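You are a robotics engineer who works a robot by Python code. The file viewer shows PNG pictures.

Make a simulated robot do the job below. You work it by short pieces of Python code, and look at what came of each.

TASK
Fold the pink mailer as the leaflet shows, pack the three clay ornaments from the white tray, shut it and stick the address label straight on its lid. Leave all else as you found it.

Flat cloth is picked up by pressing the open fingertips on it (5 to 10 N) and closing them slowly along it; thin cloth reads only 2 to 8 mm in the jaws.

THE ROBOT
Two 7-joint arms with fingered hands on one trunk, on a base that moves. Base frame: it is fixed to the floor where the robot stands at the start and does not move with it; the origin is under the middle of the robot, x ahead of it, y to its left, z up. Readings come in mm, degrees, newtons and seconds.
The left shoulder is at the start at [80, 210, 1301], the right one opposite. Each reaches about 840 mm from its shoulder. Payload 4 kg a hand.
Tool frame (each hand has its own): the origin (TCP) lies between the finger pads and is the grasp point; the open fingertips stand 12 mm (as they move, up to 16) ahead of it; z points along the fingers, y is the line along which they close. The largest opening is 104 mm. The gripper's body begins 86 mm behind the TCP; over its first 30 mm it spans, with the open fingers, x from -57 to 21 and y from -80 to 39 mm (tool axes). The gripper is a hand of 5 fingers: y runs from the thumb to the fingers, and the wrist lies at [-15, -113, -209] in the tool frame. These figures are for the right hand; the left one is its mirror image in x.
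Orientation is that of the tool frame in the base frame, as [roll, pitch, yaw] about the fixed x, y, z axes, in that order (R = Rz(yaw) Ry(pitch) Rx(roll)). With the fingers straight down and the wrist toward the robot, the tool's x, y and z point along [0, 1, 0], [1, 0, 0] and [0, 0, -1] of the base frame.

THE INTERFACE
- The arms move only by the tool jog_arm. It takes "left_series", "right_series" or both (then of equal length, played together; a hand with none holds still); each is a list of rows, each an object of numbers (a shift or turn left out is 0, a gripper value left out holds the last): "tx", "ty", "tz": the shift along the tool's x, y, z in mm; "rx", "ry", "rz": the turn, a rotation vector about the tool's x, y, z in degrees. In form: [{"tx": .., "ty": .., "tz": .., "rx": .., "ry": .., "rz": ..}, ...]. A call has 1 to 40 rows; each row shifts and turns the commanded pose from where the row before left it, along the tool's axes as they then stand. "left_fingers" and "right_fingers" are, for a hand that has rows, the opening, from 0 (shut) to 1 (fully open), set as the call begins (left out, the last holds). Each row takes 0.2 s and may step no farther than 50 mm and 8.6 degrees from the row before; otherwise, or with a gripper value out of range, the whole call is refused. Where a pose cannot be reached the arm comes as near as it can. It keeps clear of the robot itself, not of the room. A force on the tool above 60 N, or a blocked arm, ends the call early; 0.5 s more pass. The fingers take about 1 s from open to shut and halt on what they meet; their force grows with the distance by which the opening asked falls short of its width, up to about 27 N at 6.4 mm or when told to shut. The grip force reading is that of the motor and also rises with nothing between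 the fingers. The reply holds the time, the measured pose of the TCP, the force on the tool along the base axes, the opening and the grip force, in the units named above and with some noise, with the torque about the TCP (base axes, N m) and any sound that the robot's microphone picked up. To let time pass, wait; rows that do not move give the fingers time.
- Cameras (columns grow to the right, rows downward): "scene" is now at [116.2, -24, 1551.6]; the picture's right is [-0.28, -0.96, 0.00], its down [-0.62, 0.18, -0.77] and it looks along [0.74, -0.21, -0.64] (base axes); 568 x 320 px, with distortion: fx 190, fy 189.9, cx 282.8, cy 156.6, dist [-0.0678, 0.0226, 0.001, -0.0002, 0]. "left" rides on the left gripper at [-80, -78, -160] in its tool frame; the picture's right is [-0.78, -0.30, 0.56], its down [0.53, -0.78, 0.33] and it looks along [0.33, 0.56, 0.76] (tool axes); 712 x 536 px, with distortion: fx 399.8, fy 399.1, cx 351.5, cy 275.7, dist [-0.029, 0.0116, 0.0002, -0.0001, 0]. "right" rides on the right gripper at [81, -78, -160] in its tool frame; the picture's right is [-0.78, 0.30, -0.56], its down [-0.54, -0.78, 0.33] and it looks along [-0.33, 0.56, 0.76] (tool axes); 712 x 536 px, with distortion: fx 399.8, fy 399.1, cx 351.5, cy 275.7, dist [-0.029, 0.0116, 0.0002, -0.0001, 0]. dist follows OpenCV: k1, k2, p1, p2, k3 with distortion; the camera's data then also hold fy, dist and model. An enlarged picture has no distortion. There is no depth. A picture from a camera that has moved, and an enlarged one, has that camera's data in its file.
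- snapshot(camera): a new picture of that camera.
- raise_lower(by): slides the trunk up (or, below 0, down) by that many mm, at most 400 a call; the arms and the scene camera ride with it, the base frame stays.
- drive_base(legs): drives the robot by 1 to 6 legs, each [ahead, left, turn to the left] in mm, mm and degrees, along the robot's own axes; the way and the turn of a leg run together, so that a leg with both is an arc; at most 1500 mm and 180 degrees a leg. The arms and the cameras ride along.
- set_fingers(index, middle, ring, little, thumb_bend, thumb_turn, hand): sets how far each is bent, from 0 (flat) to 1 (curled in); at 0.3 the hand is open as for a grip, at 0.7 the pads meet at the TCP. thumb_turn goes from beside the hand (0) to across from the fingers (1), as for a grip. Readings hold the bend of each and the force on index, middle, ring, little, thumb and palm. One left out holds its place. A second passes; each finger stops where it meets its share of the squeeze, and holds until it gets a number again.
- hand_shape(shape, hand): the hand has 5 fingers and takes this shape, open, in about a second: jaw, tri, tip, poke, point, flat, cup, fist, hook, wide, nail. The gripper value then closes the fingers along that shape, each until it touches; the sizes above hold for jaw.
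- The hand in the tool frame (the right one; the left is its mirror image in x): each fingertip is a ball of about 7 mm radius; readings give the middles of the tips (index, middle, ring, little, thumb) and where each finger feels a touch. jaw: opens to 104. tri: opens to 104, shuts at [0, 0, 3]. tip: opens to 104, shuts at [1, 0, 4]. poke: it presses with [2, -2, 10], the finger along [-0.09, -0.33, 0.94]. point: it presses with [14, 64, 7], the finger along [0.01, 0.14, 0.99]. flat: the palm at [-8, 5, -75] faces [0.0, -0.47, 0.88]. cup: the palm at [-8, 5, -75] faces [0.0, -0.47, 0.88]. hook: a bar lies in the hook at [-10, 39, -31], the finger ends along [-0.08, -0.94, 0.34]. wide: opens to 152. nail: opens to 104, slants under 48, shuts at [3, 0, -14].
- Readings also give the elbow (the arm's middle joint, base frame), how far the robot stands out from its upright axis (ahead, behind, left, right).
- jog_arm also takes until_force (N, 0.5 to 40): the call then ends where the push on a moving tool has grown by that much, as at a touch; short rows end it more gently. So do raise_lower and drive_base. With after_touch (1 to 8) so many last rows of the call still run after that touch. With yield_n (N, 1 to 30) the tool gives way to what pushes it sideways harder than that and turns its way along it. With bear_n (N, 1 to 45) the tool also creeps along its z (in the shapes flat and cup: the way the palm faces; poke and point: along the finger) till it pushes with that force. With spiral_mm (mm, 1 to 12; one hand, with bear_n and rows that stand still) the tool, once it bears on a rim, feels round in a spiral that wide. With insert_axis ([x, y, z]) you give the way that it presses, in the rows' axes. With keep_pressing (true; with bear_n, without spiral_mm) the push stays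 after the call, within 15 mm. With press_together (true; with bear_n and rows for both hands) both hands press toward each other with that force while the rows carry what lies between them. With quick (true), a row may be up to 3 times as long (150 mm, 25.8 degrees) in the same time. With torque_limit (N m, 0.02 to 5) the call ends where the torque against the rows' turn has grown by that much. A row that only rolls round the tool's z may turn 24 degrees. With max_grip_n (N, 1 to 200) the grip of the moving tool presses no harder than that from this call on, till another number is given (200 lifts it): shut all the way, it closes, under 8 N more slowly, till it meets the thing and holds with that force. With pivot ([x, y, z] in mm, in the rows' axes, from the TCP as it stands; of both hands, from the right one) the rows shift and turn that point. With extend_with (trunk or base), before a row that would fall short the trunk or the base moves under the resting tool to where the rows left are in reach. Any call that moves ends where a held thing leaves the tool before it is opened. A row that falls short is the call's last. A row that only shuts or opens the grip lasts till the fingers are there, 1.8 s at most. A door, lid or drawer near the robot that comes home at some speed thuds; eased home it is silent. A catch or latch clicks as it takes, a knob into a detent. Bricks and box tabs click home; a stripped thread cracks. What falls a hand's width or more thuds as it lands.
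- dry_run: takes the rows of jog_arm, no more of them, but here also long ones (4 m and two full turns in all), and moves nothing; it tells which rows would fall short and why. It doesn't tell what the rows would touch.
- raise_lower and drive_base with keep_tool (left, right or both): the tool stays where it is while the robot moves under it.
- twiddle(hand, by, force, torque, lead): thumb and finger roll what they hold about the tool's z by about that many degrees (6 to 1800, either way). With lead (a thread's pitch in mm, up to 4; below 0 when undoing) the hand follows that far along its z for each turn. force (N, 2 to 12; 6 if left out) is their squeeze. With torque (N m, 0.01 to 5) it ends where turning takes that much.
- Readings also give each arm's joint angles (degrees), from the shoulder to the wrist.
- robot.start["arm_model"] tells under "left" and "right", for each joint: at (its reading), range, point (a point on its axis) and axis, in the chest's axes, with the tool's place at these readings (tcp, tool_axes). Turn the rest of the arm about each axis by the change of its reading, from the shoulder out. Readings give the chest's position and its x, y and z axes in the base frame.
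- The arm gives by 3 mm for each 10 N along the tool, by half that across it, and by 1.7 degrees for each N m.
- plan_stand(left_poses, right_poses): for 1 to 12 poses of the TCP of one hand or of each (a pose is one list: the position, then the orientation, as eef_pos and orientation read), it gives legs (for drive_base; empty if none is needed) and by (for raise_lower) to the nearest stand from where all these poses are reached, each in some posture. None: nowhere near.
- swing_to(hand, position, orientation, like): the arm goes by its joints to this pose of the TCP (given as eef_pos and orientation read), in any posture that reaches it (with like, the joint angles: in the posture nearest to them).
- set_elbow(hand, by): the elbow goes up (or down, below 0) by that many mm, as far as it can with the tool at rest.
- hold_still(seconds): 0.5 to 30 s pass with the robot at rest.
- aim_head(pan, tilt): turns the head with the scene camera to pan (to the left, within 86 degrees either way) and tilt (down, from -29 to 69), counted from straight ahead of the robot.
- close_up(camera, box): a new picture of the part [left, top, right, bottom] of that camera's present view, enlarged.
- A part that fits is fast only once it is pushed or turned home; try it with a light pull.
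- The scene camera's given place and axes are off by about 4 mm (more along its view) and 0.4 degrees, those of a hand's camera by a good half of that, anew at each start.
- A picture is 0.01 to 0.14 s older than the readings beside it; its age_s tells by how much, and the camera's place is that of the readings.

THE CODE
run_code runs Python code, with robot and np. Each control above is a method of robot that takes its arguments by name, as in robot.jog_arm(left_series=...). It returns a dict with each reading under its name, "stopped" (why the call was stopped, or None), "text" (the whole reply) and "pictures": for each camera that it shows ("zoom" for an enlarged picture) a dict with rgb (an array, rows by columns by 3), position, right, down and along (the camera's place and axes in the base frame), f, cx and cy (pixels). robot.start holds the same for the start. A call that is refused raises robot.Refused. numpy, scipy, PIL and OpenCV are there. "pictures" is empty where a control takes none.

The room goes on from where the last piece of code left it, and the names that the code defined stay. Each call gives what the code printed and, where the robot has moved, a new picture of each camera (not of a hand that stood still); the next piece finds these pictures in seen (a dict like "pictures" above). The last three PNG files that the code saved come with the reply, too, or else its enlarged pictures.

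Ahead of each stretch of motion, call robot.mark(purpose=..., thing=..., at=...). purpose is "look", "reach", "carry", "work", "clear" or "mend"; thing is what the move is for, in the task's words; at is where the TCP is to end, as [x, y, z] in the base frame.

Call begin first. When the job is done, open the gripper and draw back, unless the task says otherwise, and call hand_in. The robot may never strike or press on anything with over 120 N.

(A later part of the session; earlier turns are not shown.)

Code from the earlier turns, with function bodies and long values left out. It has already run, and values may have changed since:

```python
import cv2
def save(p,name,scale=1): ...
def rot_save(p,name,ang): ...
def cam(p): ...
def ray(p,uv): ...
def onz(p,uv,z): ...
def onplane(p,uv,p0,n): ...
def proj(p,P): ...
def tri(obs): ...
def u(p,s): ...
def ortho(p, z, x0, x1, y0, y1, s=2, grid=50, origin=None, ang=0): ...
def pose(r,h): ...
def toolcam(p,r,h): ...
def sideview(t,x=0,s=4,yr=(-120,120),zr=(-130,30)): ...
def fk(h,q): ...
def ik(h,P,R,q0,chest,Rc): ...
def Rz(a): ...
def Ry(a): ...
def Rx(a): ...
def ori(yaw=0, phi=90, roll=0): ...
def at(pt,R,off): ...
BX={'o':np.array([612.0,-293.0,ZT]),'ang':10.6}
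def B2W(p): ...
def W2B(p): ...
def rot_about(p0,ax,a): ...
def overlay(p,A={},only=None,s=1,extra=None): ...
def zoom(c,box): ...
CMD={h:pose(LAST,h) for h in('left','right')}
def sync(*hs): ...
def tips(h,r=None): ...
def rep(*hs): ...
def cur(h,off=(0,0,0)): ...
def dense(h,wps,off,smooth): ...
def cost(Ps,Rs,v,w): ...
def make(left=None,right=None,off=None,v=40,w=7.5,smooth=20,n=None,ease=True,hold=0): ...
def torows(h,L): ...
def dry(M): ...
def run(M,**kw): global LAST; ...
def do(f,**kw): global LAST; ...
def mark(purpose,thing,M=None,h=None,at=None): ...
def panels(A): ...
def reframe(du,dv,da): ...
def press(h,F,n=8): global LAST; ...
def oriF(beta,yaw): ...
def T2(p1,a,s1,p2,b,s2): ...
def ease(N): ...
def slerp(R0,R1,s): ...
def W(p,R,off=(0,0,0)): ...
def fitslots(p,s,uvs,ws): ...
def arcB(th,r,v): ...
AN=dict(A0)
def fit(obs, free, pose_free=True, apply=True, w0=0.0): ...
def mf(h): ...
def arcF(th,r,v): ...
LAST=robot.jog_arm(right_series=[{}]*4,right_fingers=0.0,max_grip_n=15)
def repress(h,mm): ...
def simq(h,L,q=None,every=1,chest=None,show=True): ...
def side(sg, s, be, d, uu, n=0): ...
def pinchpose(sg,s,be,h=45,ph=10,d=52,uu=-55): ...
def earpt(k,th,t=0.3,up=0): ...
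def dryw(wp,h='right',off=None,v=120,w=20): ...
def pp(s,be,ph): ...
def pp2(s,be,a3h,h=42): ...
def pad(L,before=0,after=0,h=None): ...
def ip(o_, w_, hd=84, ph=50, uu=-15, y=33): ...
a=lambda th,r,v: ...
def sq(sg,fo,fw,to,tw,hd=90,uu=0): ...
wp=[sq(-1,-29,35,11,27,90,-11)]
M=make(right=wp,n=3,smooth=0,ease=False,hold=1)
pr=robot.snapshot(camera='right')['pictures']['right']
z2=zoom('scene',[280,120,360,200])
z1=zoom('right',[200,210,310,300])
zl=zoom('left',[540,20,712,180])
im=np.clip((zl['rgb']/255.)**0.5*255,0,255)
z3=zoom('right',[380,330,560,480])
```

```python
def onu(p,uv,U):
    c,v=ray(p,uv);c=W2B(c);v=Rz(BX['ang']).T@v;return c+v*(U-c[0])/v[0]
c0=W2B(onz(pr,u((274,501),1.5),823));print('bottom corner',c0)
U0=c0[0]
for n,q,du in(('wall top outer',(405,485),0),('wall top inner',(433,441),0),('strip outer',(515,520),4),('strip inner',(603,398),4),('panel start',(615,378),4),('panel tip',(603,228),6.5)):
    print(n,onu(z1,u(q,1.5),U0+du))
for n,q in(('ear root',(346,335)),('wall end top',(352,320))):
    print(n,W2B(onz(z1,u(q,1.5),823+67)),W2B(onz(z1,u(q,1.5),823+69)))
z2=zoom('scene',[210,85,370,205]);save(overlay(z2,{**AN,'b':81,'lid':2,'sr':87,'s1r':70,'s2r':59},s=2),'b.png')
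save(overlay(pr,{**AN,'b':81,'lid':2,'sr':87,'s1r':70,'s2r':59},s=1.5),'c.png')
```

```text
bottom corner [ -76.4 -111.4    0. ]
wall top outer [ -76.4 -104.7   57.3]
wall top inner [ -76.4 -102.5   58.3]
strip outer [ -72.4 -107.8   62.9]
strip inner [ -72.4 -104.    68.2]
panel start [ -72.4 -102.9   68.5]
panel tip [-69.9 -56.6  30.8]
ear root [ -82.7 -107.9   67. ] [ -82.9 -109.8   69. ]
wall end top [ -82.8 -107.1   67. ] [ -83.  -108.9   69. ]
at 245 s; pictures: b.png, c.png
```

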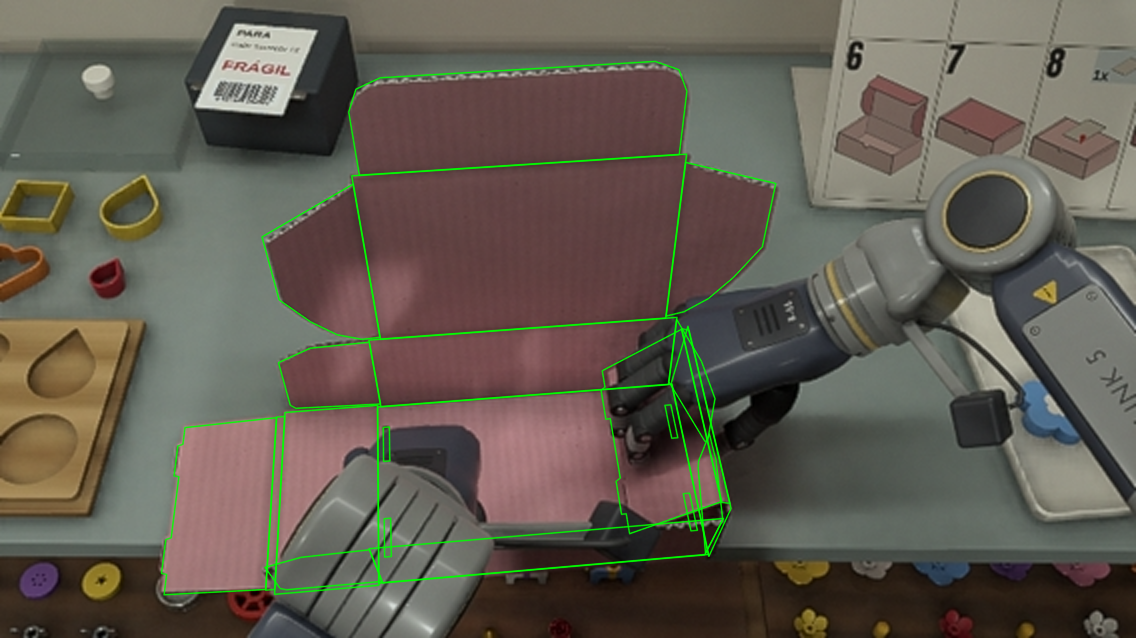

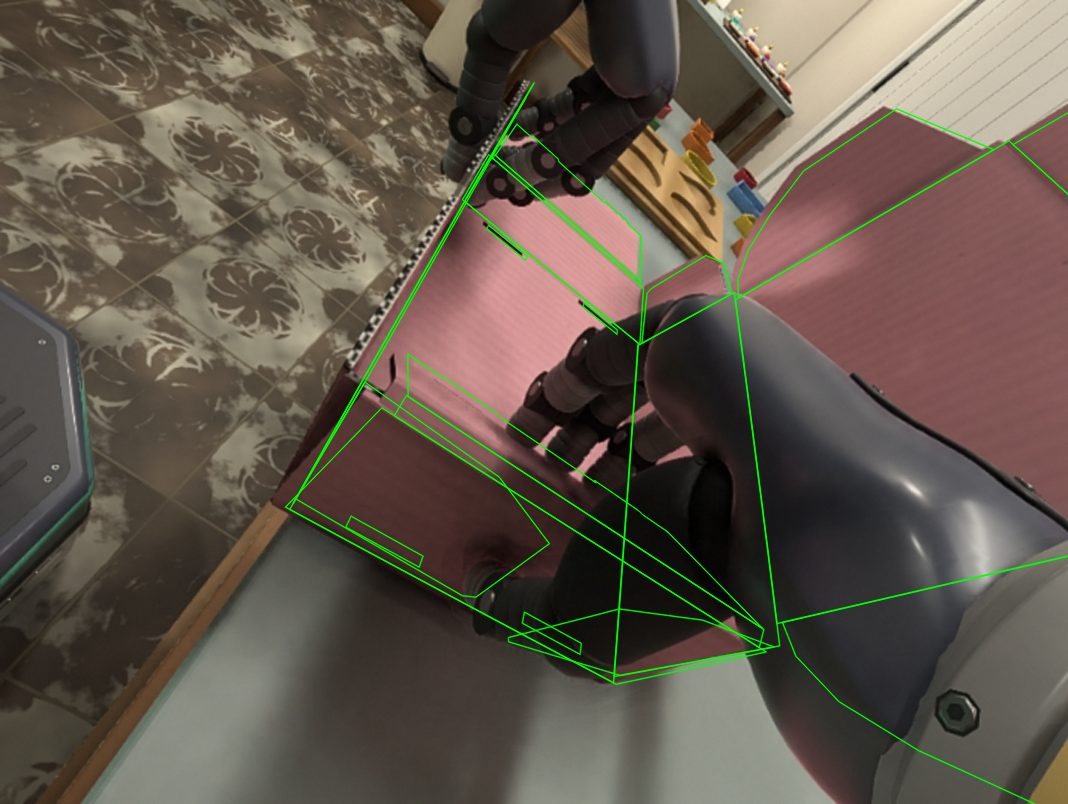

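```python
pL,RL=cur('left')
M=make(left=[(pL+[4.5,0,0],Rz(1.5)@Ry(3)@RL)],n=3,ease=False,hold=2)
mark('work','pink mailer: front wall',M);run(M);rep('right');print(LAST['right_finger_force'],LAST['right_bend'])
pl=robot.snapshot(camera='left')['pictures']['left'];pr=robot.snapshot(camera='right')['pictures']['right']
z1=zoom('right',[200,210,310,300]);save(z1,'a.png',1.5);z2=zoom('scene',[210,85,370,205]);save(overlay(z2,{**AN,'b':81,'lid':2,'f':89,'sr':87,'s1r':70,'s2r':59},s=2),'b.png')
```

```text
t 246.2 stopped None ["left joints allow a turn about the tool's z of: [250.0, -30.0]"]
  left tcp [-70.9  60.2  44.8] err [ 0.5  0.3 -0.6] 0.4 F [-1.5 -0.9  0.8] w 0.0 ff [17.8, 0.3, 2.8, 2.5, 24.5, 0.0] q [-19, 6, -19, 116, -19, -96, 36]
    idx [-68.1  54.1  41.4] mid [-65.5  71.6  40.4] thumb [-79.8  60.1  42.8]
t 246.2 stopped None ["left joints allow a turn about the tool's z of: [250.0, -30.0]"]
  right tcp [ -11.3 -101.3   41.7] err [-0.3  2.5  7.5] 1.2 F [ 0.3  5.6 19.7] w 44.4 ff [8.8, 7.9, 2.5, 0.1, 0.2, 0.0] q [47, 45, -70, 79, -90, 82, 104]
    idx [-17.1 -67.7  44.8] mid [ -0.6 -68.4  46. ] thumb [ -10.6 -122.8   34.7]
4.9 [0.5, 0.5, 0.53, 0.56, 0.57, 1.0]
at 246 s; pictures: scene, left, a.png, b.png
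```

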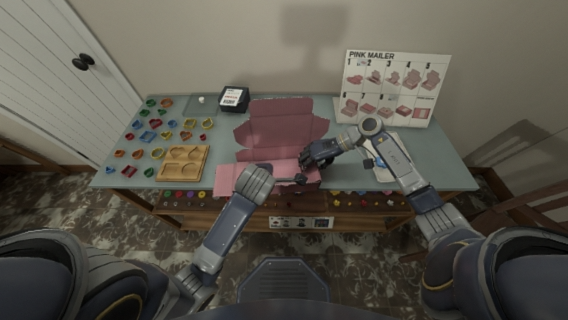

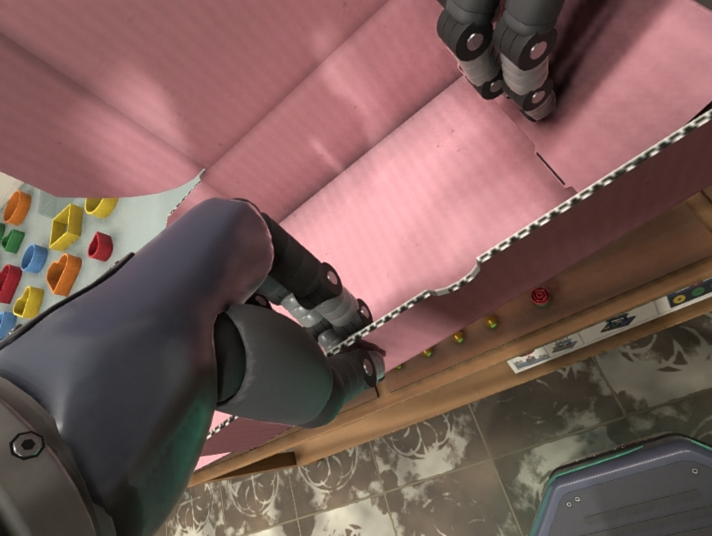

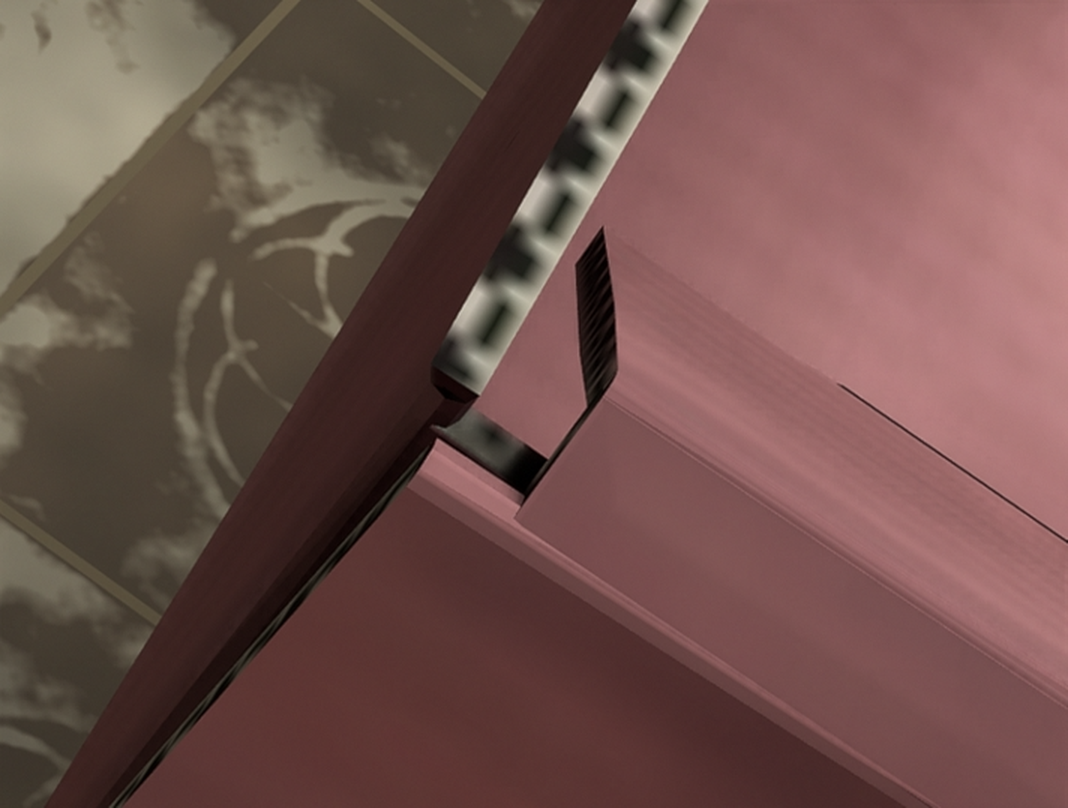

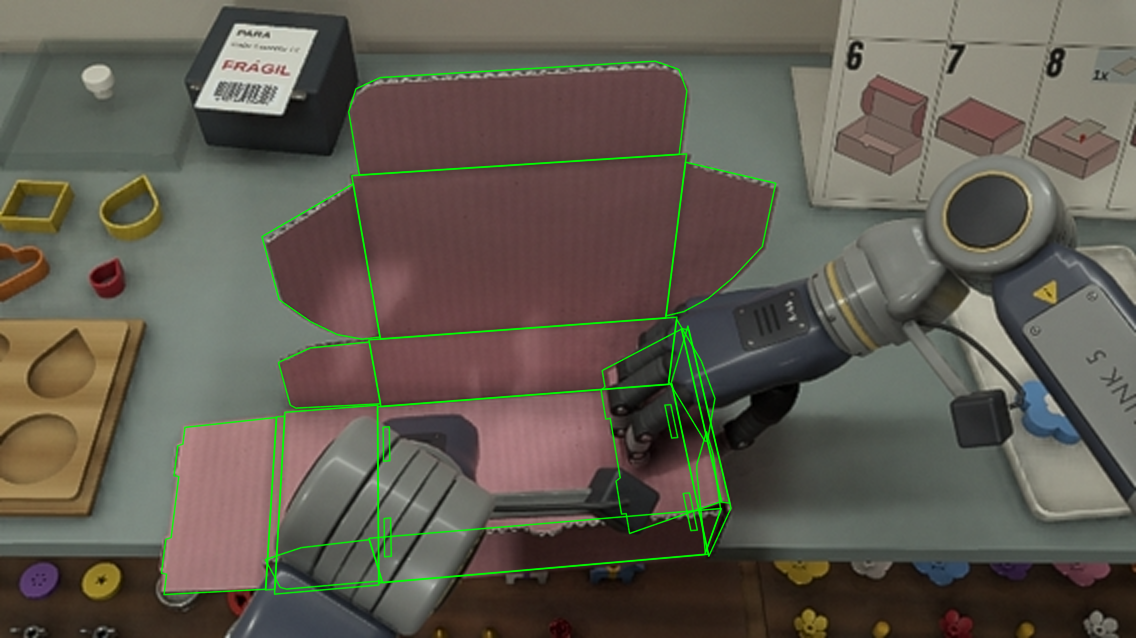

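```python
save(pl,'a.png',1.5);save(z2,'b.png',2)
def handsph(h,op=0.03):
    # rough sphere model of the hand in the jaw shape (tool frame)
    y=7+52*op;S=[]
    for x,z,k in((6,4,1),(-11,4,1),(-27,0,1),(-42.5,-12,.85)):
        t=np.array([x,y+(3 if k<1 else 0),z]);d=t+k*np.array([0,14-9*op,-9-8*op]);p=t+k*np.array([0,25-19*op,-34-8*op]);m=np.array([x*.95+2,26,-72+(z-4)*.4])
        S+=[(t,6.5),((t+d)/2,6.5),(d,7.5),((d+p)/2,7.5),(p,8.5),((2*p+m)/3,8.5),((p+2*m)/3,8.5),(m,11)]
    t=np.array([0,-8-52*op,3]);i=t+[2,-18+16*op,-17-8*op];m=np.array([6,-42-14*op,-48]);b=np.array([8,-40,-85])
    S+=[(t,7.5),((t+i)/2,7.5),(i,9),((i+m)/2,11),(m,14),((m+b)/2,18),(b,20)]
    for x in(-38,-18,2):
        for yy,zz in((14,-90),(-10,-105),(-35,-120),(-58,-135)): S.append((np.array([x,yy,zz]),20))
    S+=[(np.array([-15,-80,-160]),36),(np.array([-15,-113,-209]),52),(np.array([81,-78,-172]),24)]
    C=np.array([s[0] for s in S],float);r=np.array([s[1] for s in S],float)
    if h=='left': C[:,0]*=-1
    return C,r
def pdist(X,P):
    n=np.cross(P[1]-P[0],P[-1]-P[0]);n/=np.linalg.norm(n);e1=(P[1]-P[0])/np.linalg.norm(P[1]-P[0]);e2=np.cross(n,e1)
    Q=np.c_[(P-P[0])@e1,(P-P[0])@e2].astype(np.float32);x=np.c_[(X-P[0])@e1,(X-P[0])@e2];hh=(X-P[0])@n
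    o=np.array([max(0,-cv2.pointPolygonTest(Q,(float(a),float(b)),True)) for a,b in x]);return np.hypot(o,hh),hh,o
def clear(h,p,R,A,op=0.03,skip=(),only=None):
    C,r=handsph(h,op);X=p+C@R.T;out={}
    for k,P in panels(A).items():
        if k.startswith('slot') or k in skip or (only and k not in only): continue
        d=pdist(X,P)[0]-r-1;out[k]=(round(float(d.min()),1),int(d.argmin()))
    out['table']=(round(float((X[:,2]-r).min()),1),int((X[:,2]-r).argmin()));return out
def pushang(h,p,R,A,k,op=0.03,hi=178):
    # smallest-interference angle of flap k when pushed ahead of the hand
    C,r=handsph(h,op);X=p+C@R.T
    for a in np.arange(hi,-20,-1.):
        d=pdist(X,panels({**A,k:a})[k])[0]-r-1
        if d.min()<0: return a+1,int(d.argmin())
    return None,None
print(pushang('right',np.array([51.2,-73.9,44.7])-[1.9,-1.1,0],ori(30,72),{**AN,'b':55},'br'))
```

```text
(np.float64(152.0), 2)
at 246 s; pictures: a.png, b.png
```

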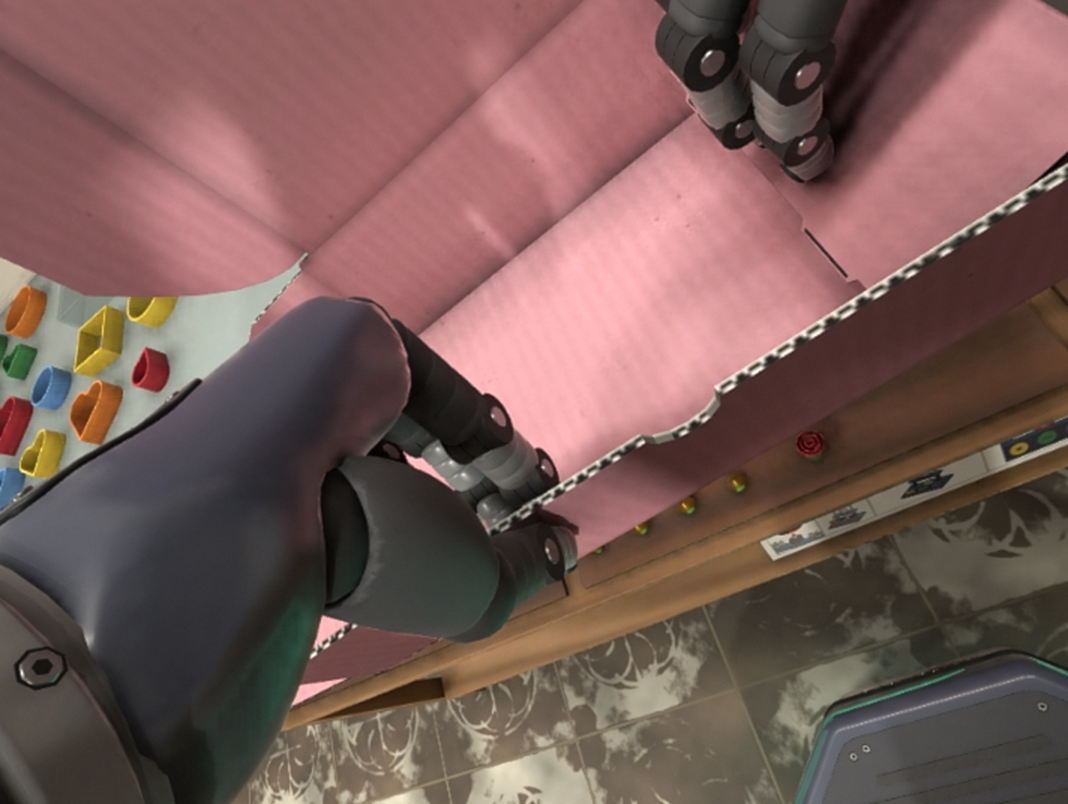

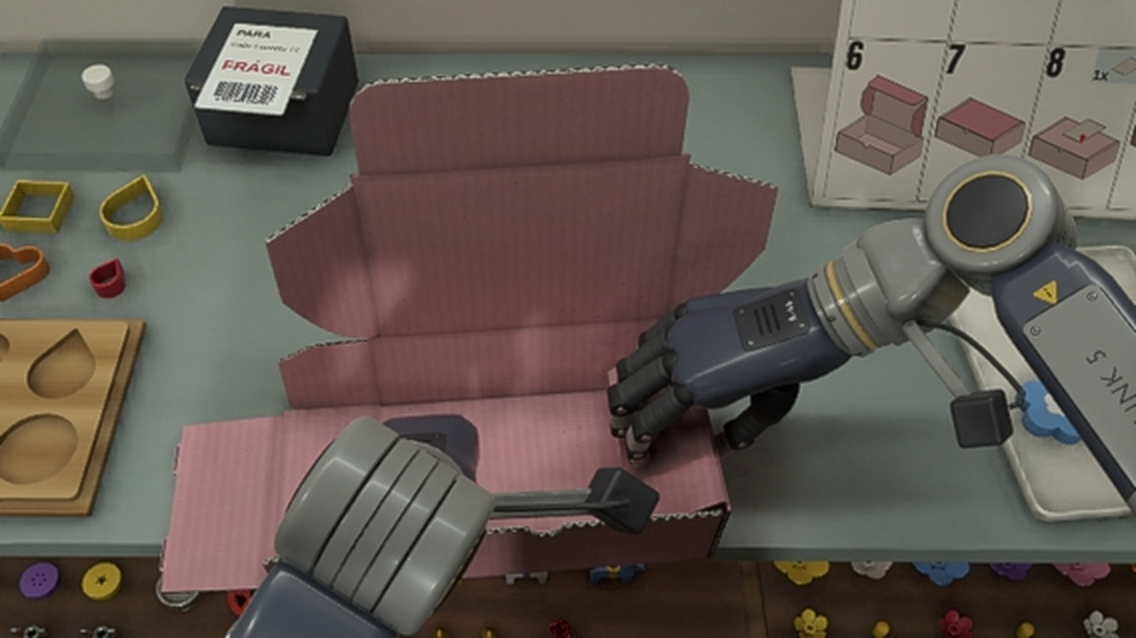

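```python
AN.update(b=81,lid=2,f=89,sr=87,s1r=60,s2r=69,fr=90,br=90)
obs=[(z2,2,'s2l',1,(162,590)),(z2,2,'s2l',10,(183,426)),(z2,2,'f',3,(724,509)),(z2,2,'lid',3,(690,155)),(z2,2,'lid',2,(353,174)),(z2,2,'bl',3,(279,361)),(z2,2,'wl',5,(265,242)),(z2,2,'sr',0,(709,557)),(pl,1.5,'b',2,(300,259)),(pr,1.5,'sr',0,(274,500)),(pr,1.5,'slotl-1',0,(521,254)),(pr,1.5,'slotl-1',3,(485,223)),(pr,1.5,'slotl1',0,(580,301)),(pr,1.5,'lid',2,(1000,141))]
fit(obs,['b','f','lid','bl','wl']);print(BX);rep()
IL=np.array([-5.5,8.6,4.])
def ipl(u_,v_,w_,hd,ph,ro=0): R=ori(-hd,ph,-ro);return (np.array([u_,v_,w_],float)-R@IL,R)
front=[(-100,141,27,40,48),(-76,142,26,42,48),(-58,139,26,48,48),(-43,130,26,66,48),(-30,114,27,80,50),(-26,93,28,86,52),(-36,76,30,86,54),(-48,66,31,86,55)]
for a in front:
    p,R=ipl(*a);A={**AN,'f':82};an=pushang('left',p,R,A,'fl');c=clear('left',p,R,{**A,'fl':an[0] or 0},skip=('fl',));print(a,an,sorted(c.items(),key=lambda x:x[1][0])[:3])
```

```text
pose [-2.4  0.  -0.5] {'b': 73.9, 'f': 90.7, 'lid': 12.0, 'bl': 1.4, 'wl': 22.2} res [3.1 1.8 2.4 1.8 1.7 0.  0.3 2.3 1.3 0.8 2.5 1.8 2.4 2.3]
{'o': array([ 529.2, -310.8,  823. ]), 'ang': np.float64(15.303450588828415)}
t 246.2 stopped None ["left joints allow a turn about the tool's z of: [250.0, -30.0]"]
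  left tcp [-68.9  59.6  44.8] err [ 0.5  0.3 -0.6] 0.4 F [-1.5 -0.9  0.8] w 0.0 ff [17.8, 0.3, 2.8, 2.5, 24.5, 0.0] q [-19, 6, -19, 116, -19, -96, 36]
    idx [-66.1  53.5  41.4] mid [-63.6  71.1  40.4] thumb [-77.9  59.5  42.8]
  right tcp [  -8.1 -101.4   41.7] err [-0.3  2.5  7.5] 1.2 F [ 0.3  5.6 19.7] w 44.4 ff [8.8, 7.9, 2.5, 0.1, 0.2, 0.0] q [47, 45, -70, 79, -90, 82, 104]
    idx [-14.2 -67.9  44.8] mid [  2.4 -68.4  46. ] thumb [  -7.2 -122.9   34.7]
(-100, 141, 27, 40, 48) (np.float64(11.0), 26) [('table', (7.7, 34)), ('sl', (22.2, 16)), ('s1l', (26.2, 16))]
(-76, 142, 26, 42, 48) (np.float64(32.0), 18) [('table', (6.7, 34)), ('sl', (8.0, 32)), ('f', (21.1, 2))]
(-58, 139, 26, 48, 48) (np.float64(54.0), 2) [('sl', (4.6, 32)), ('table', (6.7, 34)), ('s1l', (11.7, 34))]
(-43, 130, 26, 66, 48) (np.float64(78.0), 2) [('sl', (4.2, 34)), ('table', (6.7, 34)), ('s1l', (9.6, 35))]
(-30, 114, 27, 80, 50) (np.float64(101.0), 2) [('sl', (6.1, 32)), ('table', (8.6, 32)), ('base', (14.0, 32))]
(-26, 93, 28, 86, 52) (np.float64(123.0), 2) [('base', (7.6, 32)), ('sl', (8.0, 32)), ('table', (10.1, 32))]
(-36, 76, 30, 86, 54) (np.float64(143.0), 2) [('base', (10.1, 32)), ('sl', (12.3, 34)), ('table', (12.6, 32))]
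(-48, 66, 31, 86, 55) (np.float64(159.0), 2) [('base', (11.4, 32)), ('table', (13.9, 32)), ('sl', (14.8, 34))]
at 246 s; pictures: none, as the robot has not moved
```

```python
AN.update(b=75,lid=10)
A={**AN,'f':76,'fl':83}
back=[(-28,82,31,86,55),(-18,112,30,84,52),(-14,160,30,80,48),(20,198,34,76,48,8),(70,202,32,72,48,18),(104,192,28,72,48,18),(102,161,27,72,48,18),(76,160,27,72,48,18),(52,156,27,72,48,18),(32,141,27,70,48,8),(19,118,28,66,52),(18,96,31,62,55),(27,78,33,58,57),(38,66,35,55,58)]
for i,a in enumerate(back):
    p,R=ipl(*a);an=pushang('left',p,R,A,'bl') if i>=6 else (0,0);c=clear('left',p,R,{**A,'bl':an[0] or 0},skip=('bl',) if i>=6 else ('fl',) if i<2 else ());print(a,an,sorted(c.items(),key=lambda x:x[1][0])[:4])
```

```text
(-28, 82, 31, 86, 55) (0, 0) [('base', (11.4, 32)), ('sl', (13.5, 33)), ('table', (13.9, 32)), ('s1l', (36.1, 36))]
(-18, 112, 30, 84, 52) (0, 0) [('sl', (9.6, 32)), ('table', (12.1, 32)), ('base', (15.2, 32)), ('s1l', (20.5, 35))]
(-14, 160, 30, 80, 48) (0, 0) [('s2l', (8.2, 34)), ('sl', (8.6, 32)), ('s1l', (9.1, 33)), ('table', (10.7, 34))]
(20, 198, 34, 76, 48, 8) (0, 0) [('s2l', (11.8, 34)), ('table', (14.3, 34)), ('s1l', (24.0, 32)), ('sl', (28.9, 32))]
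(70, 202, 32, 72, 48, 18) (0, 0) [('s2l', (9.4, 32)), ('table', (12.0, 32)), ('bl', (16.1, 2)), ('s1l', (25.3, 32))]
(104, 192, 28, 72, 48, 18) (0, 0) [('table', (8.0, 32)), ('s2l', (19.2, 35)), ('bl', (20.9, 2)), ('s1l', (31.1, 32))]
(102, 161, 27, 72, 48, 18) (np.float64(-13.0), 32) [('table', (7.0, 32)), ('s2l', (16.3, 34)), ('s1l', (17.6, 34)), ('sl', (17.9, 33))]
(76, 160, 27, 72, 48, 18) (np.float64(12.0), 0) [('sl', (4.4, 32)), ('s2l', (4.6, 34)), ('s1l', (5.3, 33)), ('table', (7.0, 32))]
(52, 156, 27, 72, 48, 18) (np.float64(39.0), 2) [('sl', (4.4, 32)), ('s2l', (4.6, 34)), ('s1l', (5.3, 33)), ('table', (7.0, 32))]
(32, 141, 27, 70, 48, 8) (np.float64(68.0), 2) [('sl', (4.8, 34)), ('s1l', (5.1, 34)), ('table', (7.3, 34)), ('s2l', (7.4, 34))]
(19, 118, 28, 66, 52) (np.float64(95.0), 2) [('sl', (7.6, 32)), ('table', (10.1, 32)), ('wl', (17.2, 28)), ('s1l', (17.9, 35))]
(18, 96, 31, 62, 55) (np.float64(116.0), 2) [('fl', (8.7, 34)), ('base', (11.4, 32)), ('sl', (11.4, 32)), ('wl', (13.5, 28))]
(27, 78, 33, 58, 57) (np.float64(140.0), 18) [('fl', (1.6, 35)), ('b', (10.6, 26)), ('wl', (11.5, 27)), ('base', (13.9, 32))]
(38, 66, 35, 55, 58) (np.float64(175.0), 26) [('fl', (-2.6, 37)), ('b', (1.6, 26)), ('lid', (4.6, 26)), ('wl', (6.3, 27))]
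at 246 s; pictures: none, as the robot has not moved
```

```python
pL,RL=cur('left')
wp=[(pL+[-3,0,22],RL),(pL+[-12,4,44],ori(-3,85)),((-122,95,88),ori(-20,68)),((-135,128,62),ori(-34,54))]
for p,R in wp[1:]: print(sorted(clear('left',np.array(p,float),R,{**AN,'f':75},op=0.15).items(),key=lambda x:x[1][0])[:2])
M=make(left=wp,v=24,smooth=10);M['left']=pad(M['left'],1,0,'left');dry(M)
mark('reach','pink mailer: front left ear',M);run(M,left_fingers=0.15)
front=[(-112,141,29,40,48),(-76,142,27,42,48),(-58,139,27,48,48),(-43,130,27,66,48),(-30,114,27,80,50),(-26,93,28,86,52),(-37,76,30,86,54),(-50,66,31,86,55)]
M=make(left=[ipl(*a) for a in front],v=14,smooth=8);dry(M);rep('right')
```

```text
[('f', (9.9, 32)), ('fl', (31.7, 16))]
[('f', (18.6, 8)), ('fl', (22.1, 8))]
[('fl', (15.5, 16)), ('f', (24.8, 10))]
DRY {'left': 11} every row is in reach
left fingertips at the last pose, as now bent (base frame): [[369.0, -231.0, 883.0], [376.0, -215.0, 885.0], [378.0, -199.0, 886.0], [373.0, -181.0, 896.0], [361.0, -222.0, 877.0]]
t 250.4 stopped None ["left joints allow a turn about the tool's z of: [30.0, -40.0]"]
  left tcp [-133.   127.2   62. ] err [ 2.  -0.8  0. ] 0.3 F [0.5 0.4 0.6] w 17.9 ff [0.0, 0.1, 0.0, 0.0, 0.0, 0.0] q [-39, -56, 12, 127, -13, 2, 24]
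    idx [-124.5  114.4   67.6] mid [-115.   128.5   67.8] thumb [-142.4  133.2   50. ]
DRY {'left': 17} every row is in reach
left fingertips at the last pose, as now bent (base frame): [[466.0, -266.0, 858.0], [482.0, -260.0, 859.0], [497.0, -254.0, 862.0], [509.0, -243.0, 872.0], [463.0, -239.0, 841.0]]
t 250.4 stopped None ["left joints allow a turn about the tool's z of: [30.0, -40.0]"]
  right tcp [  -8.1 -101.3   41.5] err [-0.4  2.6  7.3] 0.9 F [ 0.3  4.6 19. ] w 44.3 ff [8.6, 7.1, 2.1, 0.1, 0.4, 0.1] q [47, 45, -70, 79, -90, 82, 104]
    idx [-14.3 -67.7  44.5] mid [  2.3 -68.3  45.6] thumb [  -7.3 -122.8   34.6]
at 250 s; pictures: scene, left
```

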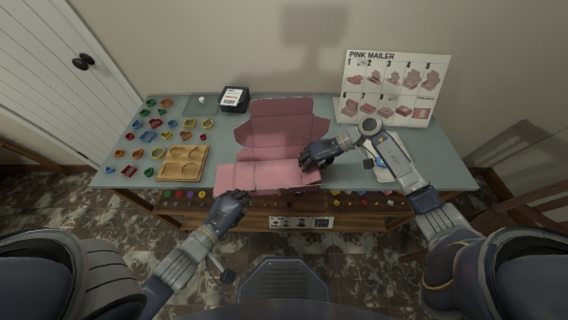

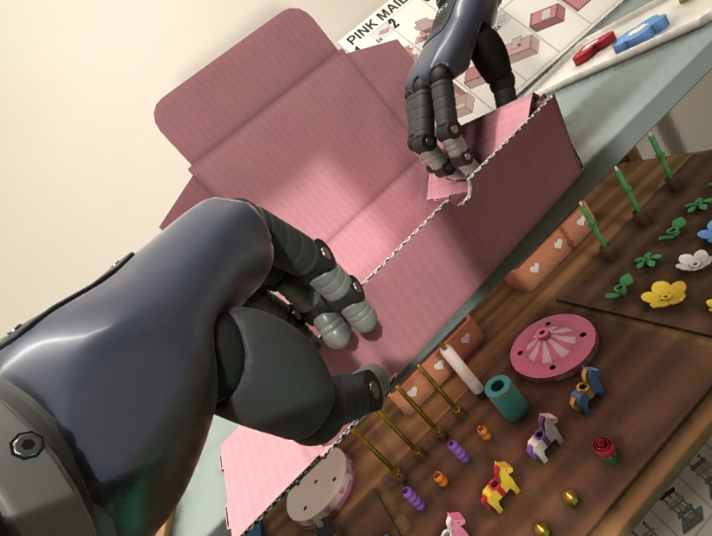

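```python
front=[(-122,132,48,34,66),(-106,141,32,38,66),(-80,143,29,44,63),(-60,141,28,52,60),(-43,131,28,66,56),(-30,114,28,80,54),(-26,93,28,86,54),(-37,76,30,86,55),(-50,66,31,86,55)]
for a in front:
    p,R=ipl(*a);A={**AN,'f':82};an=pushang('left',p,R,A,'fl');c=clear('left',p,R,{**A,'fl':an[0] or 0},skip=('fl',));print(a,an,sorted(c.items(),key=lambda x:x[1][0])[:3])
M=make(left=[ipl(*a) for a in front],v=14,smooth=8);simq('left',M['left']);dry(M)
save(overlay(seen['left'],{**AN,'f':76},s=1.5),'a.png')
```

```text
(-122, 132, 48, 34, 66) (np.float64(-13.0), 18) [('f', (30.3, 3)), ('table', (34.0, 32)), ('sl', (52.2, 16))]
(-106, 141, 32, 38, 66) (np.float64(11.0), 26) [('table', (18.0, 32)), ('f', (22.7, 4)), ('sl', (29.6, 16))]
(-80, 143, 29, 44, 63) (np.float64(35.0), 19) [('table', (14.1, 32)), ('sl', (16.9, 32)), ('f', (19.1, 2))]
(-60, 141, 28, 52, 60) (np.float64(55.0), 2) [('sl', (9.8, 32)), ('table', (12.3, 32)), ('s1l', (18.2, 33))]
(-43, 131, 28, 66, 56) (np.float64(80.0), 2) [('sl', (8.7, 32)), ('table', (11.2, 32)), ('s1l', (15.0, 34))]
(-30, 114, 28, 80, 54) (np.float64(102.0), 2) [('sl', (8.1, 32)), ('table', (10.6, 32)), ('base', (15.9, 32))]
(-26, 93, 28, 86, 54) (np.float64(123.0), 2) [('base', (8.1, 32)), ('sl', (8.5, 32)), ('table', (10.6, 32))]
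(-37, 76, 30, 86, 55) (np.float64(144.0), 2) [('base', (10.4, 32)), ('table', (12.9, 32)), ('sl', (13.0, 34))]
(-50, 66, 31, 86, 55) (np.float64(160.0), 2) [('base', (11.4, 32)), ('table', (13.9, 32)), ('f', (14.2, 35))]
0 [-132.  133.   57.] [-44, -56, 16, 128, -11, -5, 25] e 0.0 elbow [-529.  439.  240.]
1 [-127.  141.   49.] [-55, -56, 23, 130, -5, -17, 27] e 0.0 elbow [-493.  464.  237.]
2 [-118.  147.   40.] [-61, -57, 28, 128, -1, -16, 28] e 0.0 elbow [-469.  480.  242.]
3 [-107.  151.   32.] [-68, -58, 32, 124, 2, -13, 29] e 0.0 elbow [-445.  494.  248.]
4 [-94. 153.  30.] [-74, -60, 36, 121, 5, -8, 30] e 0.0 elbow [-420.  507.  257.]
5 [-80. 153.  28.] [-80, -63, 40, 117, 7, -2, 32] e 0.0 elbow [-392.  517.  267.]
6 [-66. 152.  27.] [-85, -64, 43, 112, -20, 5, 61] e 0.1 elbow [-368.  522.  273.]
7 [-54. 148.  27.] [-90, -64, 48, 106, -23, 15, 65] e 0.0 elbow [-347.  521.  272.]
8 [-44. 143.  27.] [-95, -64, 52, 99, -22, 25, 65] e 0.0 elbow [-323.  519.  270.]
9 [-35. 135.  26.] [-102, -64, 55, 93, -21, 34, 65] e 0.0 elbow [-293.  513.  270.]
10 [-27. 125.  26.] [-105, -58, 64, 86, -34, 45, 73] e 0.0 elbow [-284.  496.  242.]
11 [-23. 112.  26.] [-105, -44, 79, 83, -58, 59, 85] e 0.1 elbow [-301.  452.  180.]
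12 [-24.  98.  27.] [-105, -34, 90, 83, -72, 68, 91] e 5.0 elbow [-317.  409.  142.]
13 [-32.  87.  28.] [-105, -32, 90, 85, -76, 68, 93] e 3.0 elbow [-320.  401.  137.]
14 [-41.  79.  29.] [-105, -31, 89, 87, -77, 67, 94] e 0.0 elbow [-322.  400.  136.]
15 [-45.  76.  29.] [-104, -31, 88, 88, -77, 67, 94] e 0.0 elbow [-325.  399.  135.]
DRY {'left': 16} every row is in reach
left fingertips at the last pose, as now bent (base frame): [[466.0, -266.0, 858.0], [482.0, -260.0, 858.0], [497.0, -254.0, 861.0], [509.0, -243.0, 872.0], [463.0, -239.0, 841.0]]
at 250 s; pictures: scene, a.png
```

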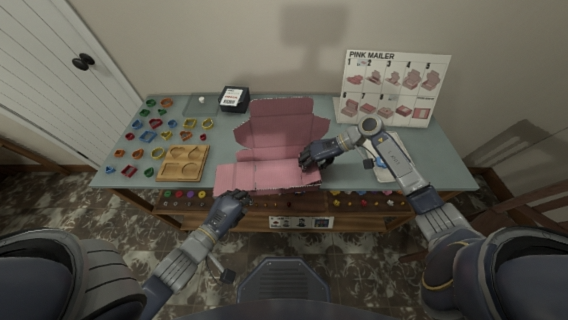

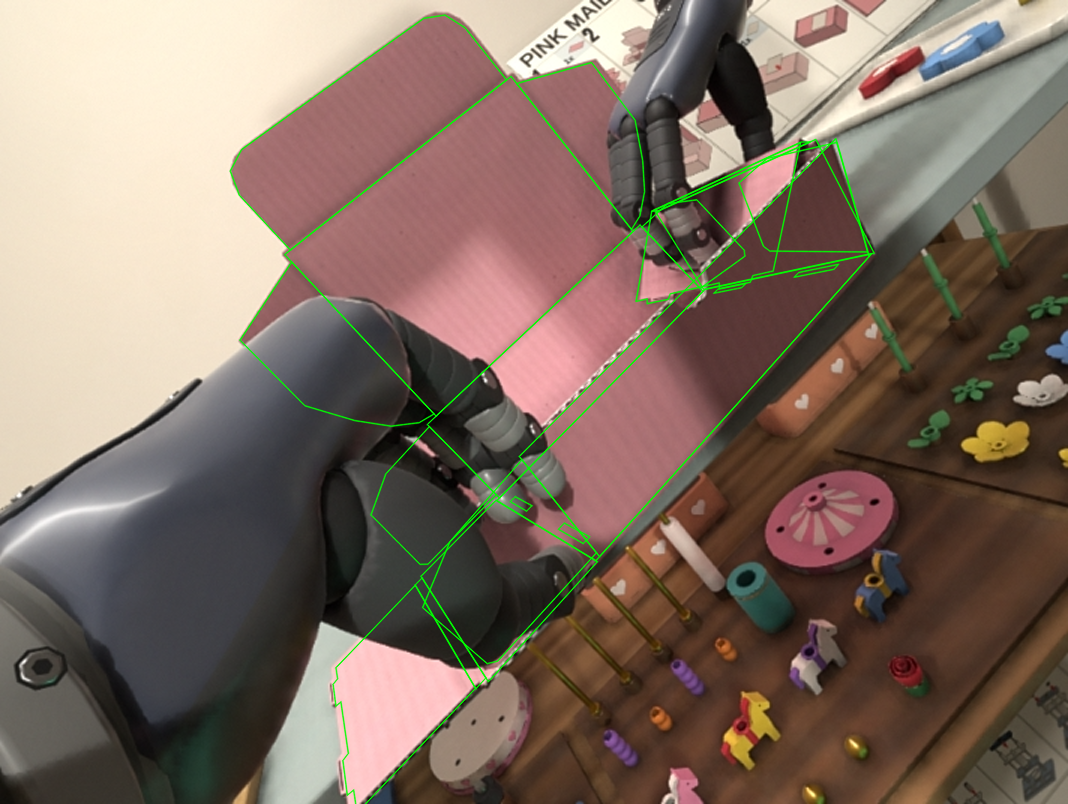

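```python
print(W2B(np.array(LAST['left_elbow'])),W2B(np.array(LAST['chest position'])))
for q0 in([-20,-40,0,120,40,-25,-30],[-10,-30,-10,120,50,-35,-40]):
    q=simq('left',[CMD['left']],q=q0);simq('left',M['left'],q=q,every=3)
```

```text
[-542.4  420.7  241.6] [-450.6   43.   391.8]
0 [-135.  128.   62.] [-41, -57, 13, 127, 40, 2, -28] e 0.0 elbow [-540.  430.  242.]
0 [-132.  133.   57.] [-38, -55, 15, 128, 39, -7, -27] e 0.0 elbow [-547.  415.  233.]
3 [-107.  151.   32.] [-49, -49, 30, 124, 47, -21, -27] e 0.0 elbow [-503.  434.  209.]
6 [-66. 152.  27.] [-68, -49, 48, 112, 95, -24, -67] e 0.0 elbow [-439.  465.  204.]
9 [-35. 135.  26.] [-87, -41, 71, 93, 113, -52, -88] e 0.0 elbow [-367.  447.  169.]
12 [-24.  98.  27.] [-105, -34, 90, 83, 108, -68, -89] e 5.0 elbow [-317.  409.  142.]
15 [-45.  76.  29.] [-104, -31, 88, 88, 103, -67, -86] e 0.0 elbow [-325.  399.  135.]
0 [-135.  128.   62.] [0, -51, 5, 127, 85, -32, -90] e 0.0 elbow [-600.  265.  218.]
0 [-132.  133.   57.] [2, -49, 5, 128, 72, -35, -78] e 0.0 elbow [-594.  257.  209.]
3 [-107.  151.   32.] [4, -35, 10, 124, 59, -52, -65] e 0.0 elbow [-544.  247.  157.]
6 [-66. 152.  27.] [1, -19, 19, 112, 69, -68, -75] e 0.0 elbow [-473.  247.  115.]
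9 [-35. 135.  26.] [1, 1, 24, 93, 71, -93, -87] e 0.0 elbow [-367.  238.   91.]
12 [-24.  98.  27.] [0, 12, 20, 82, 69, -101, -90] e 0.0 elbow [-313.  235.   94.]
15 [-45.  76.  29.] [-4, 7, 19, 88, 70, -97, -87] e 0.0 elbow [-338.  236.   92.]
at 250 s; pictures: none, as the robot has not moved
```

```python
def swingcheck(h,q1,A=None,op=0.03,n=8):
    q0=np.array(LAST[h+'_joint angles']);ch=np.array(LAST['chest position']);Rc=np.array(LAST['chest axes']).T
    for s in np.linspace(0,1,n):
        p,R,_=fk(h,q0+(np.array(q1)-q0)*s);p=W2B(ch+Rc@p);R=Rz(BX['ang']).T@Rc@R
        print(round(s,2),p.round(0),sorted(clear(h,p,R,A or AN,op).items(),key=lambda x:x[1][0])[:2])
p,R=ipl(-124,136,44,36,66);P,Rw=W(p,R)
q1=simq('left',[(P,Rw)],q=[0,-45,5,127,65,-40,-70]);swingcheck('left',q1,{**AN,'f':79},0.15)
```

```text
0 [-128.  146.   44.] [2, -43, 8, 129, 56, -46, -62] e 0.0 elbow [-573.  253.  184.]
0.0 [-135.  126.   63.] [('fl', (19.7, 16)), ('f', (27.5, 10))]
0.14 [-123.  151.   49.] [('fl', (9.4, 10)), ('f', (27.3, 2))]
0.29 [-121.  169.   35.] [('fl', (6.7, 10)), ('table', (17.8, 32))]
0.43 [-123.  178.   24.] [('table', (7.4, 32)), ('fl', (9.9, 11))]
0.57 [-128.  179.   17.] [('table', (1.8, 32)), ('fl', (12.8, 12))]
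0.71 [-132.  171.   18.] [('table', (2.6, 32)), ('fl', (11.6, 19))]
0.86 [-132.  160.   27.] [('fl', (7.6, 26)), ('table', (11.0, 32))]
1.0 [-128.  146.   44.] [('fl', (4.1, 18)), ('f', (27.0, 2))]
at 250 s; pictures: none, as the robot has not moved
```

```python
M=make(left=[ipl(-126,134,42,34,68)],n=3,ease=False)
mark('reach','pink mailer: front left ear',M);run(M,left_fingers=0.03);print(W2B(np.array(LAST['left_elbow'])))
if LAST['left_joint angles'][5]<-6:
    do('set_elbow',hand='left',by=-60);rep('left');print(W2B(np.array(LAST['left_elbow'])))
```

```text
t 251.4 stopped None ["left joints allow a turn about the tool's z of: [20.0, -60.0]"]
  left tcp [-129.1  142.2   43.1] err [ 1.7 -1.7  0.6] 0.4 F [-0.2  0.1  0.3] w 6.9 ff [0.1, 0.0, 0.0, 0.0, 0.1, 0.0] q [-56, -56, 23, 131, -5, -21, 28]
    idx [-127.2  133.3   43. ] mid [-115.6  146.1   42.8] thumb [-134.4  143.8   39.4]
[-484.5  462.7  236.5]
t 253.2 stopped None []
  left tcp [-128.7  142.3   43.1] err [ 2.  -1.6  0.6] 0.1 F [ 0.1 -0.7  0.2] w 3.6 ff [0.0, 0.0, 0.0, 0.0, 0.0, 0.1] q [-10, -45, 9, 131, 45, -37, -47]
    idx [-125.   132.6   42.2] mid [-114.8  146.7   42.9] thumb [-134.7  147.1   37. ]
[-571.7  296.3  191.5]
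at 253 s; pictures: scene, left
```

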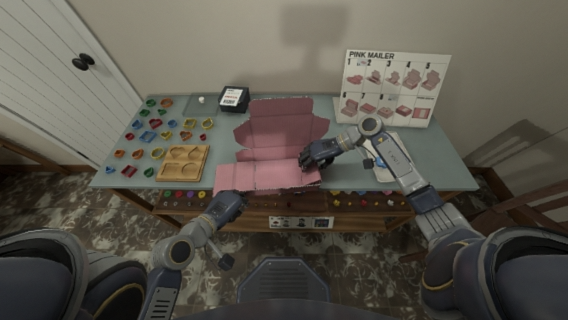

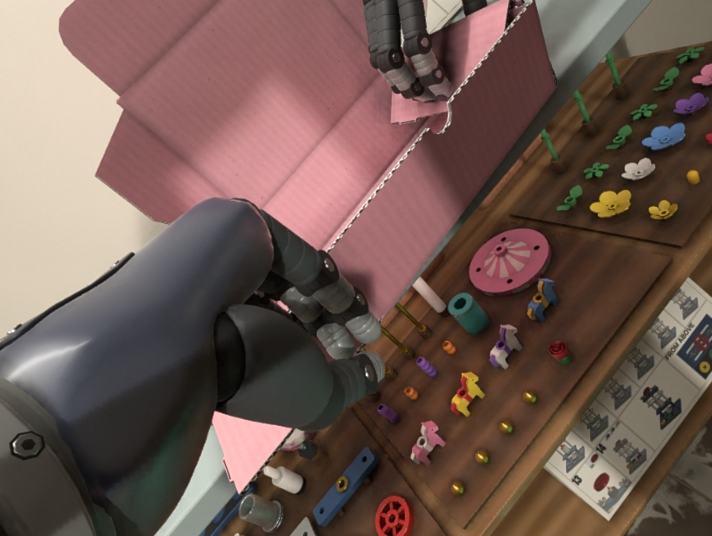

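```python
rep('right')
front=[(-104,141,30,38,62),(-79,143,28,44,57),(-59,140,27,52,54),(-43,131,27,66,52),(-30,114,27,80,52),(-26,93,28,86,53),(-37,76,30,86,55),(-51,66,31,86,55)]
M=make(left=[ipl(*a) for a in front],v=14,smooth=8)
mark('work','pink mailer: front left ear',M);run(M);rep('right')
```

```text
t 253.2 stopped None []
  right tcp [  -8.2 -101.    40.2] err [-0.4  2.9  6. ] 1.0 F [ 0.5  5.5 18.7] w 44.3 ff [8.5, 6.6, 2.3, 0.0, 0.2, 0.0] q [47, 45, -70, 79, -90, 82, 104]
    idx [-14.2 -67.4  43.2] mid [  2.4 -68.   44.3] thumb [  -7.4 -122.5   33.3]
t 257.2 stopped None ["left joints allow a turn about the tool's z of: [130.0, -170.0]"]
  left tcp [-45.4  76.   28.8] err [ 0.8  0.3 -0.5] 0.3 F [1.1 0.2 0. ] w 3.7 ff [0.8, 0.0, 0.0, 0.0, 0.0, 0.0] q [-38, 11, 60, 88, 63, -103, -90]
    idx [-50.   65.   29.9] mid [-34.   67.3  30.9] thumb [-45.3  83.   20.2]
t 257.2 stopped None ["left joints allow a turn about the tool's z of: [130.0, -170.0]"]
  right tcp [  -8.1 -101.    39.9] err [-0.3  2.9  5.7] 0.9 F [ 0.8  6.5 18.8] w 44.3 ff [8.4, 6.5, 2.2, 0.0, 0.2, 0.0] q [47, 45, -70, 79, -90, 82, 104]
    idx [-14.2 -67.4  42.9] mid [  2.4 -68.   44. ] thumb [  -7.2 -122.5   33. ]
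at 257 s; pictures: scene, left
```

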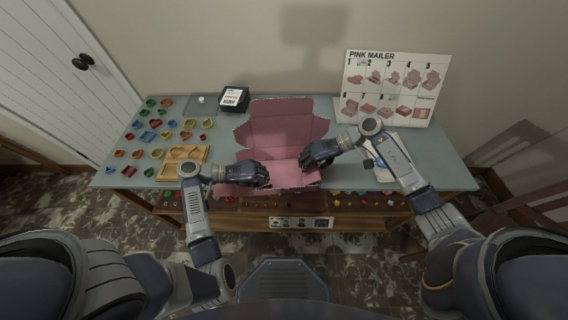

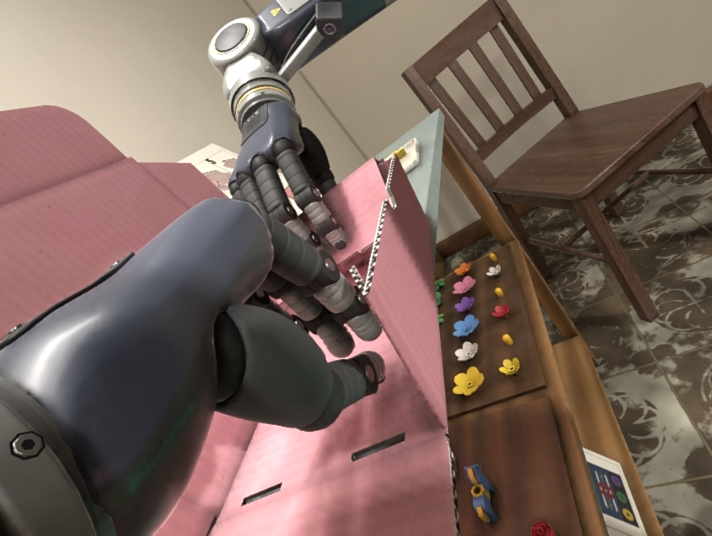

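```python
pl=seen['left'];zl=zoom('left',[280,130,500,470]);A={**AN,'f':78,'fl':156};save(overlay(zl,A,s=1.5,only=['f','fl','base','slotl-1','slotl1','s2r']),'a.png');z2=zoom('scene',[210,85,370,205]);save(overlay(z2,A,s=2),'b.png')
```

```text
at 257 s; pictures: a.png, b.png
```

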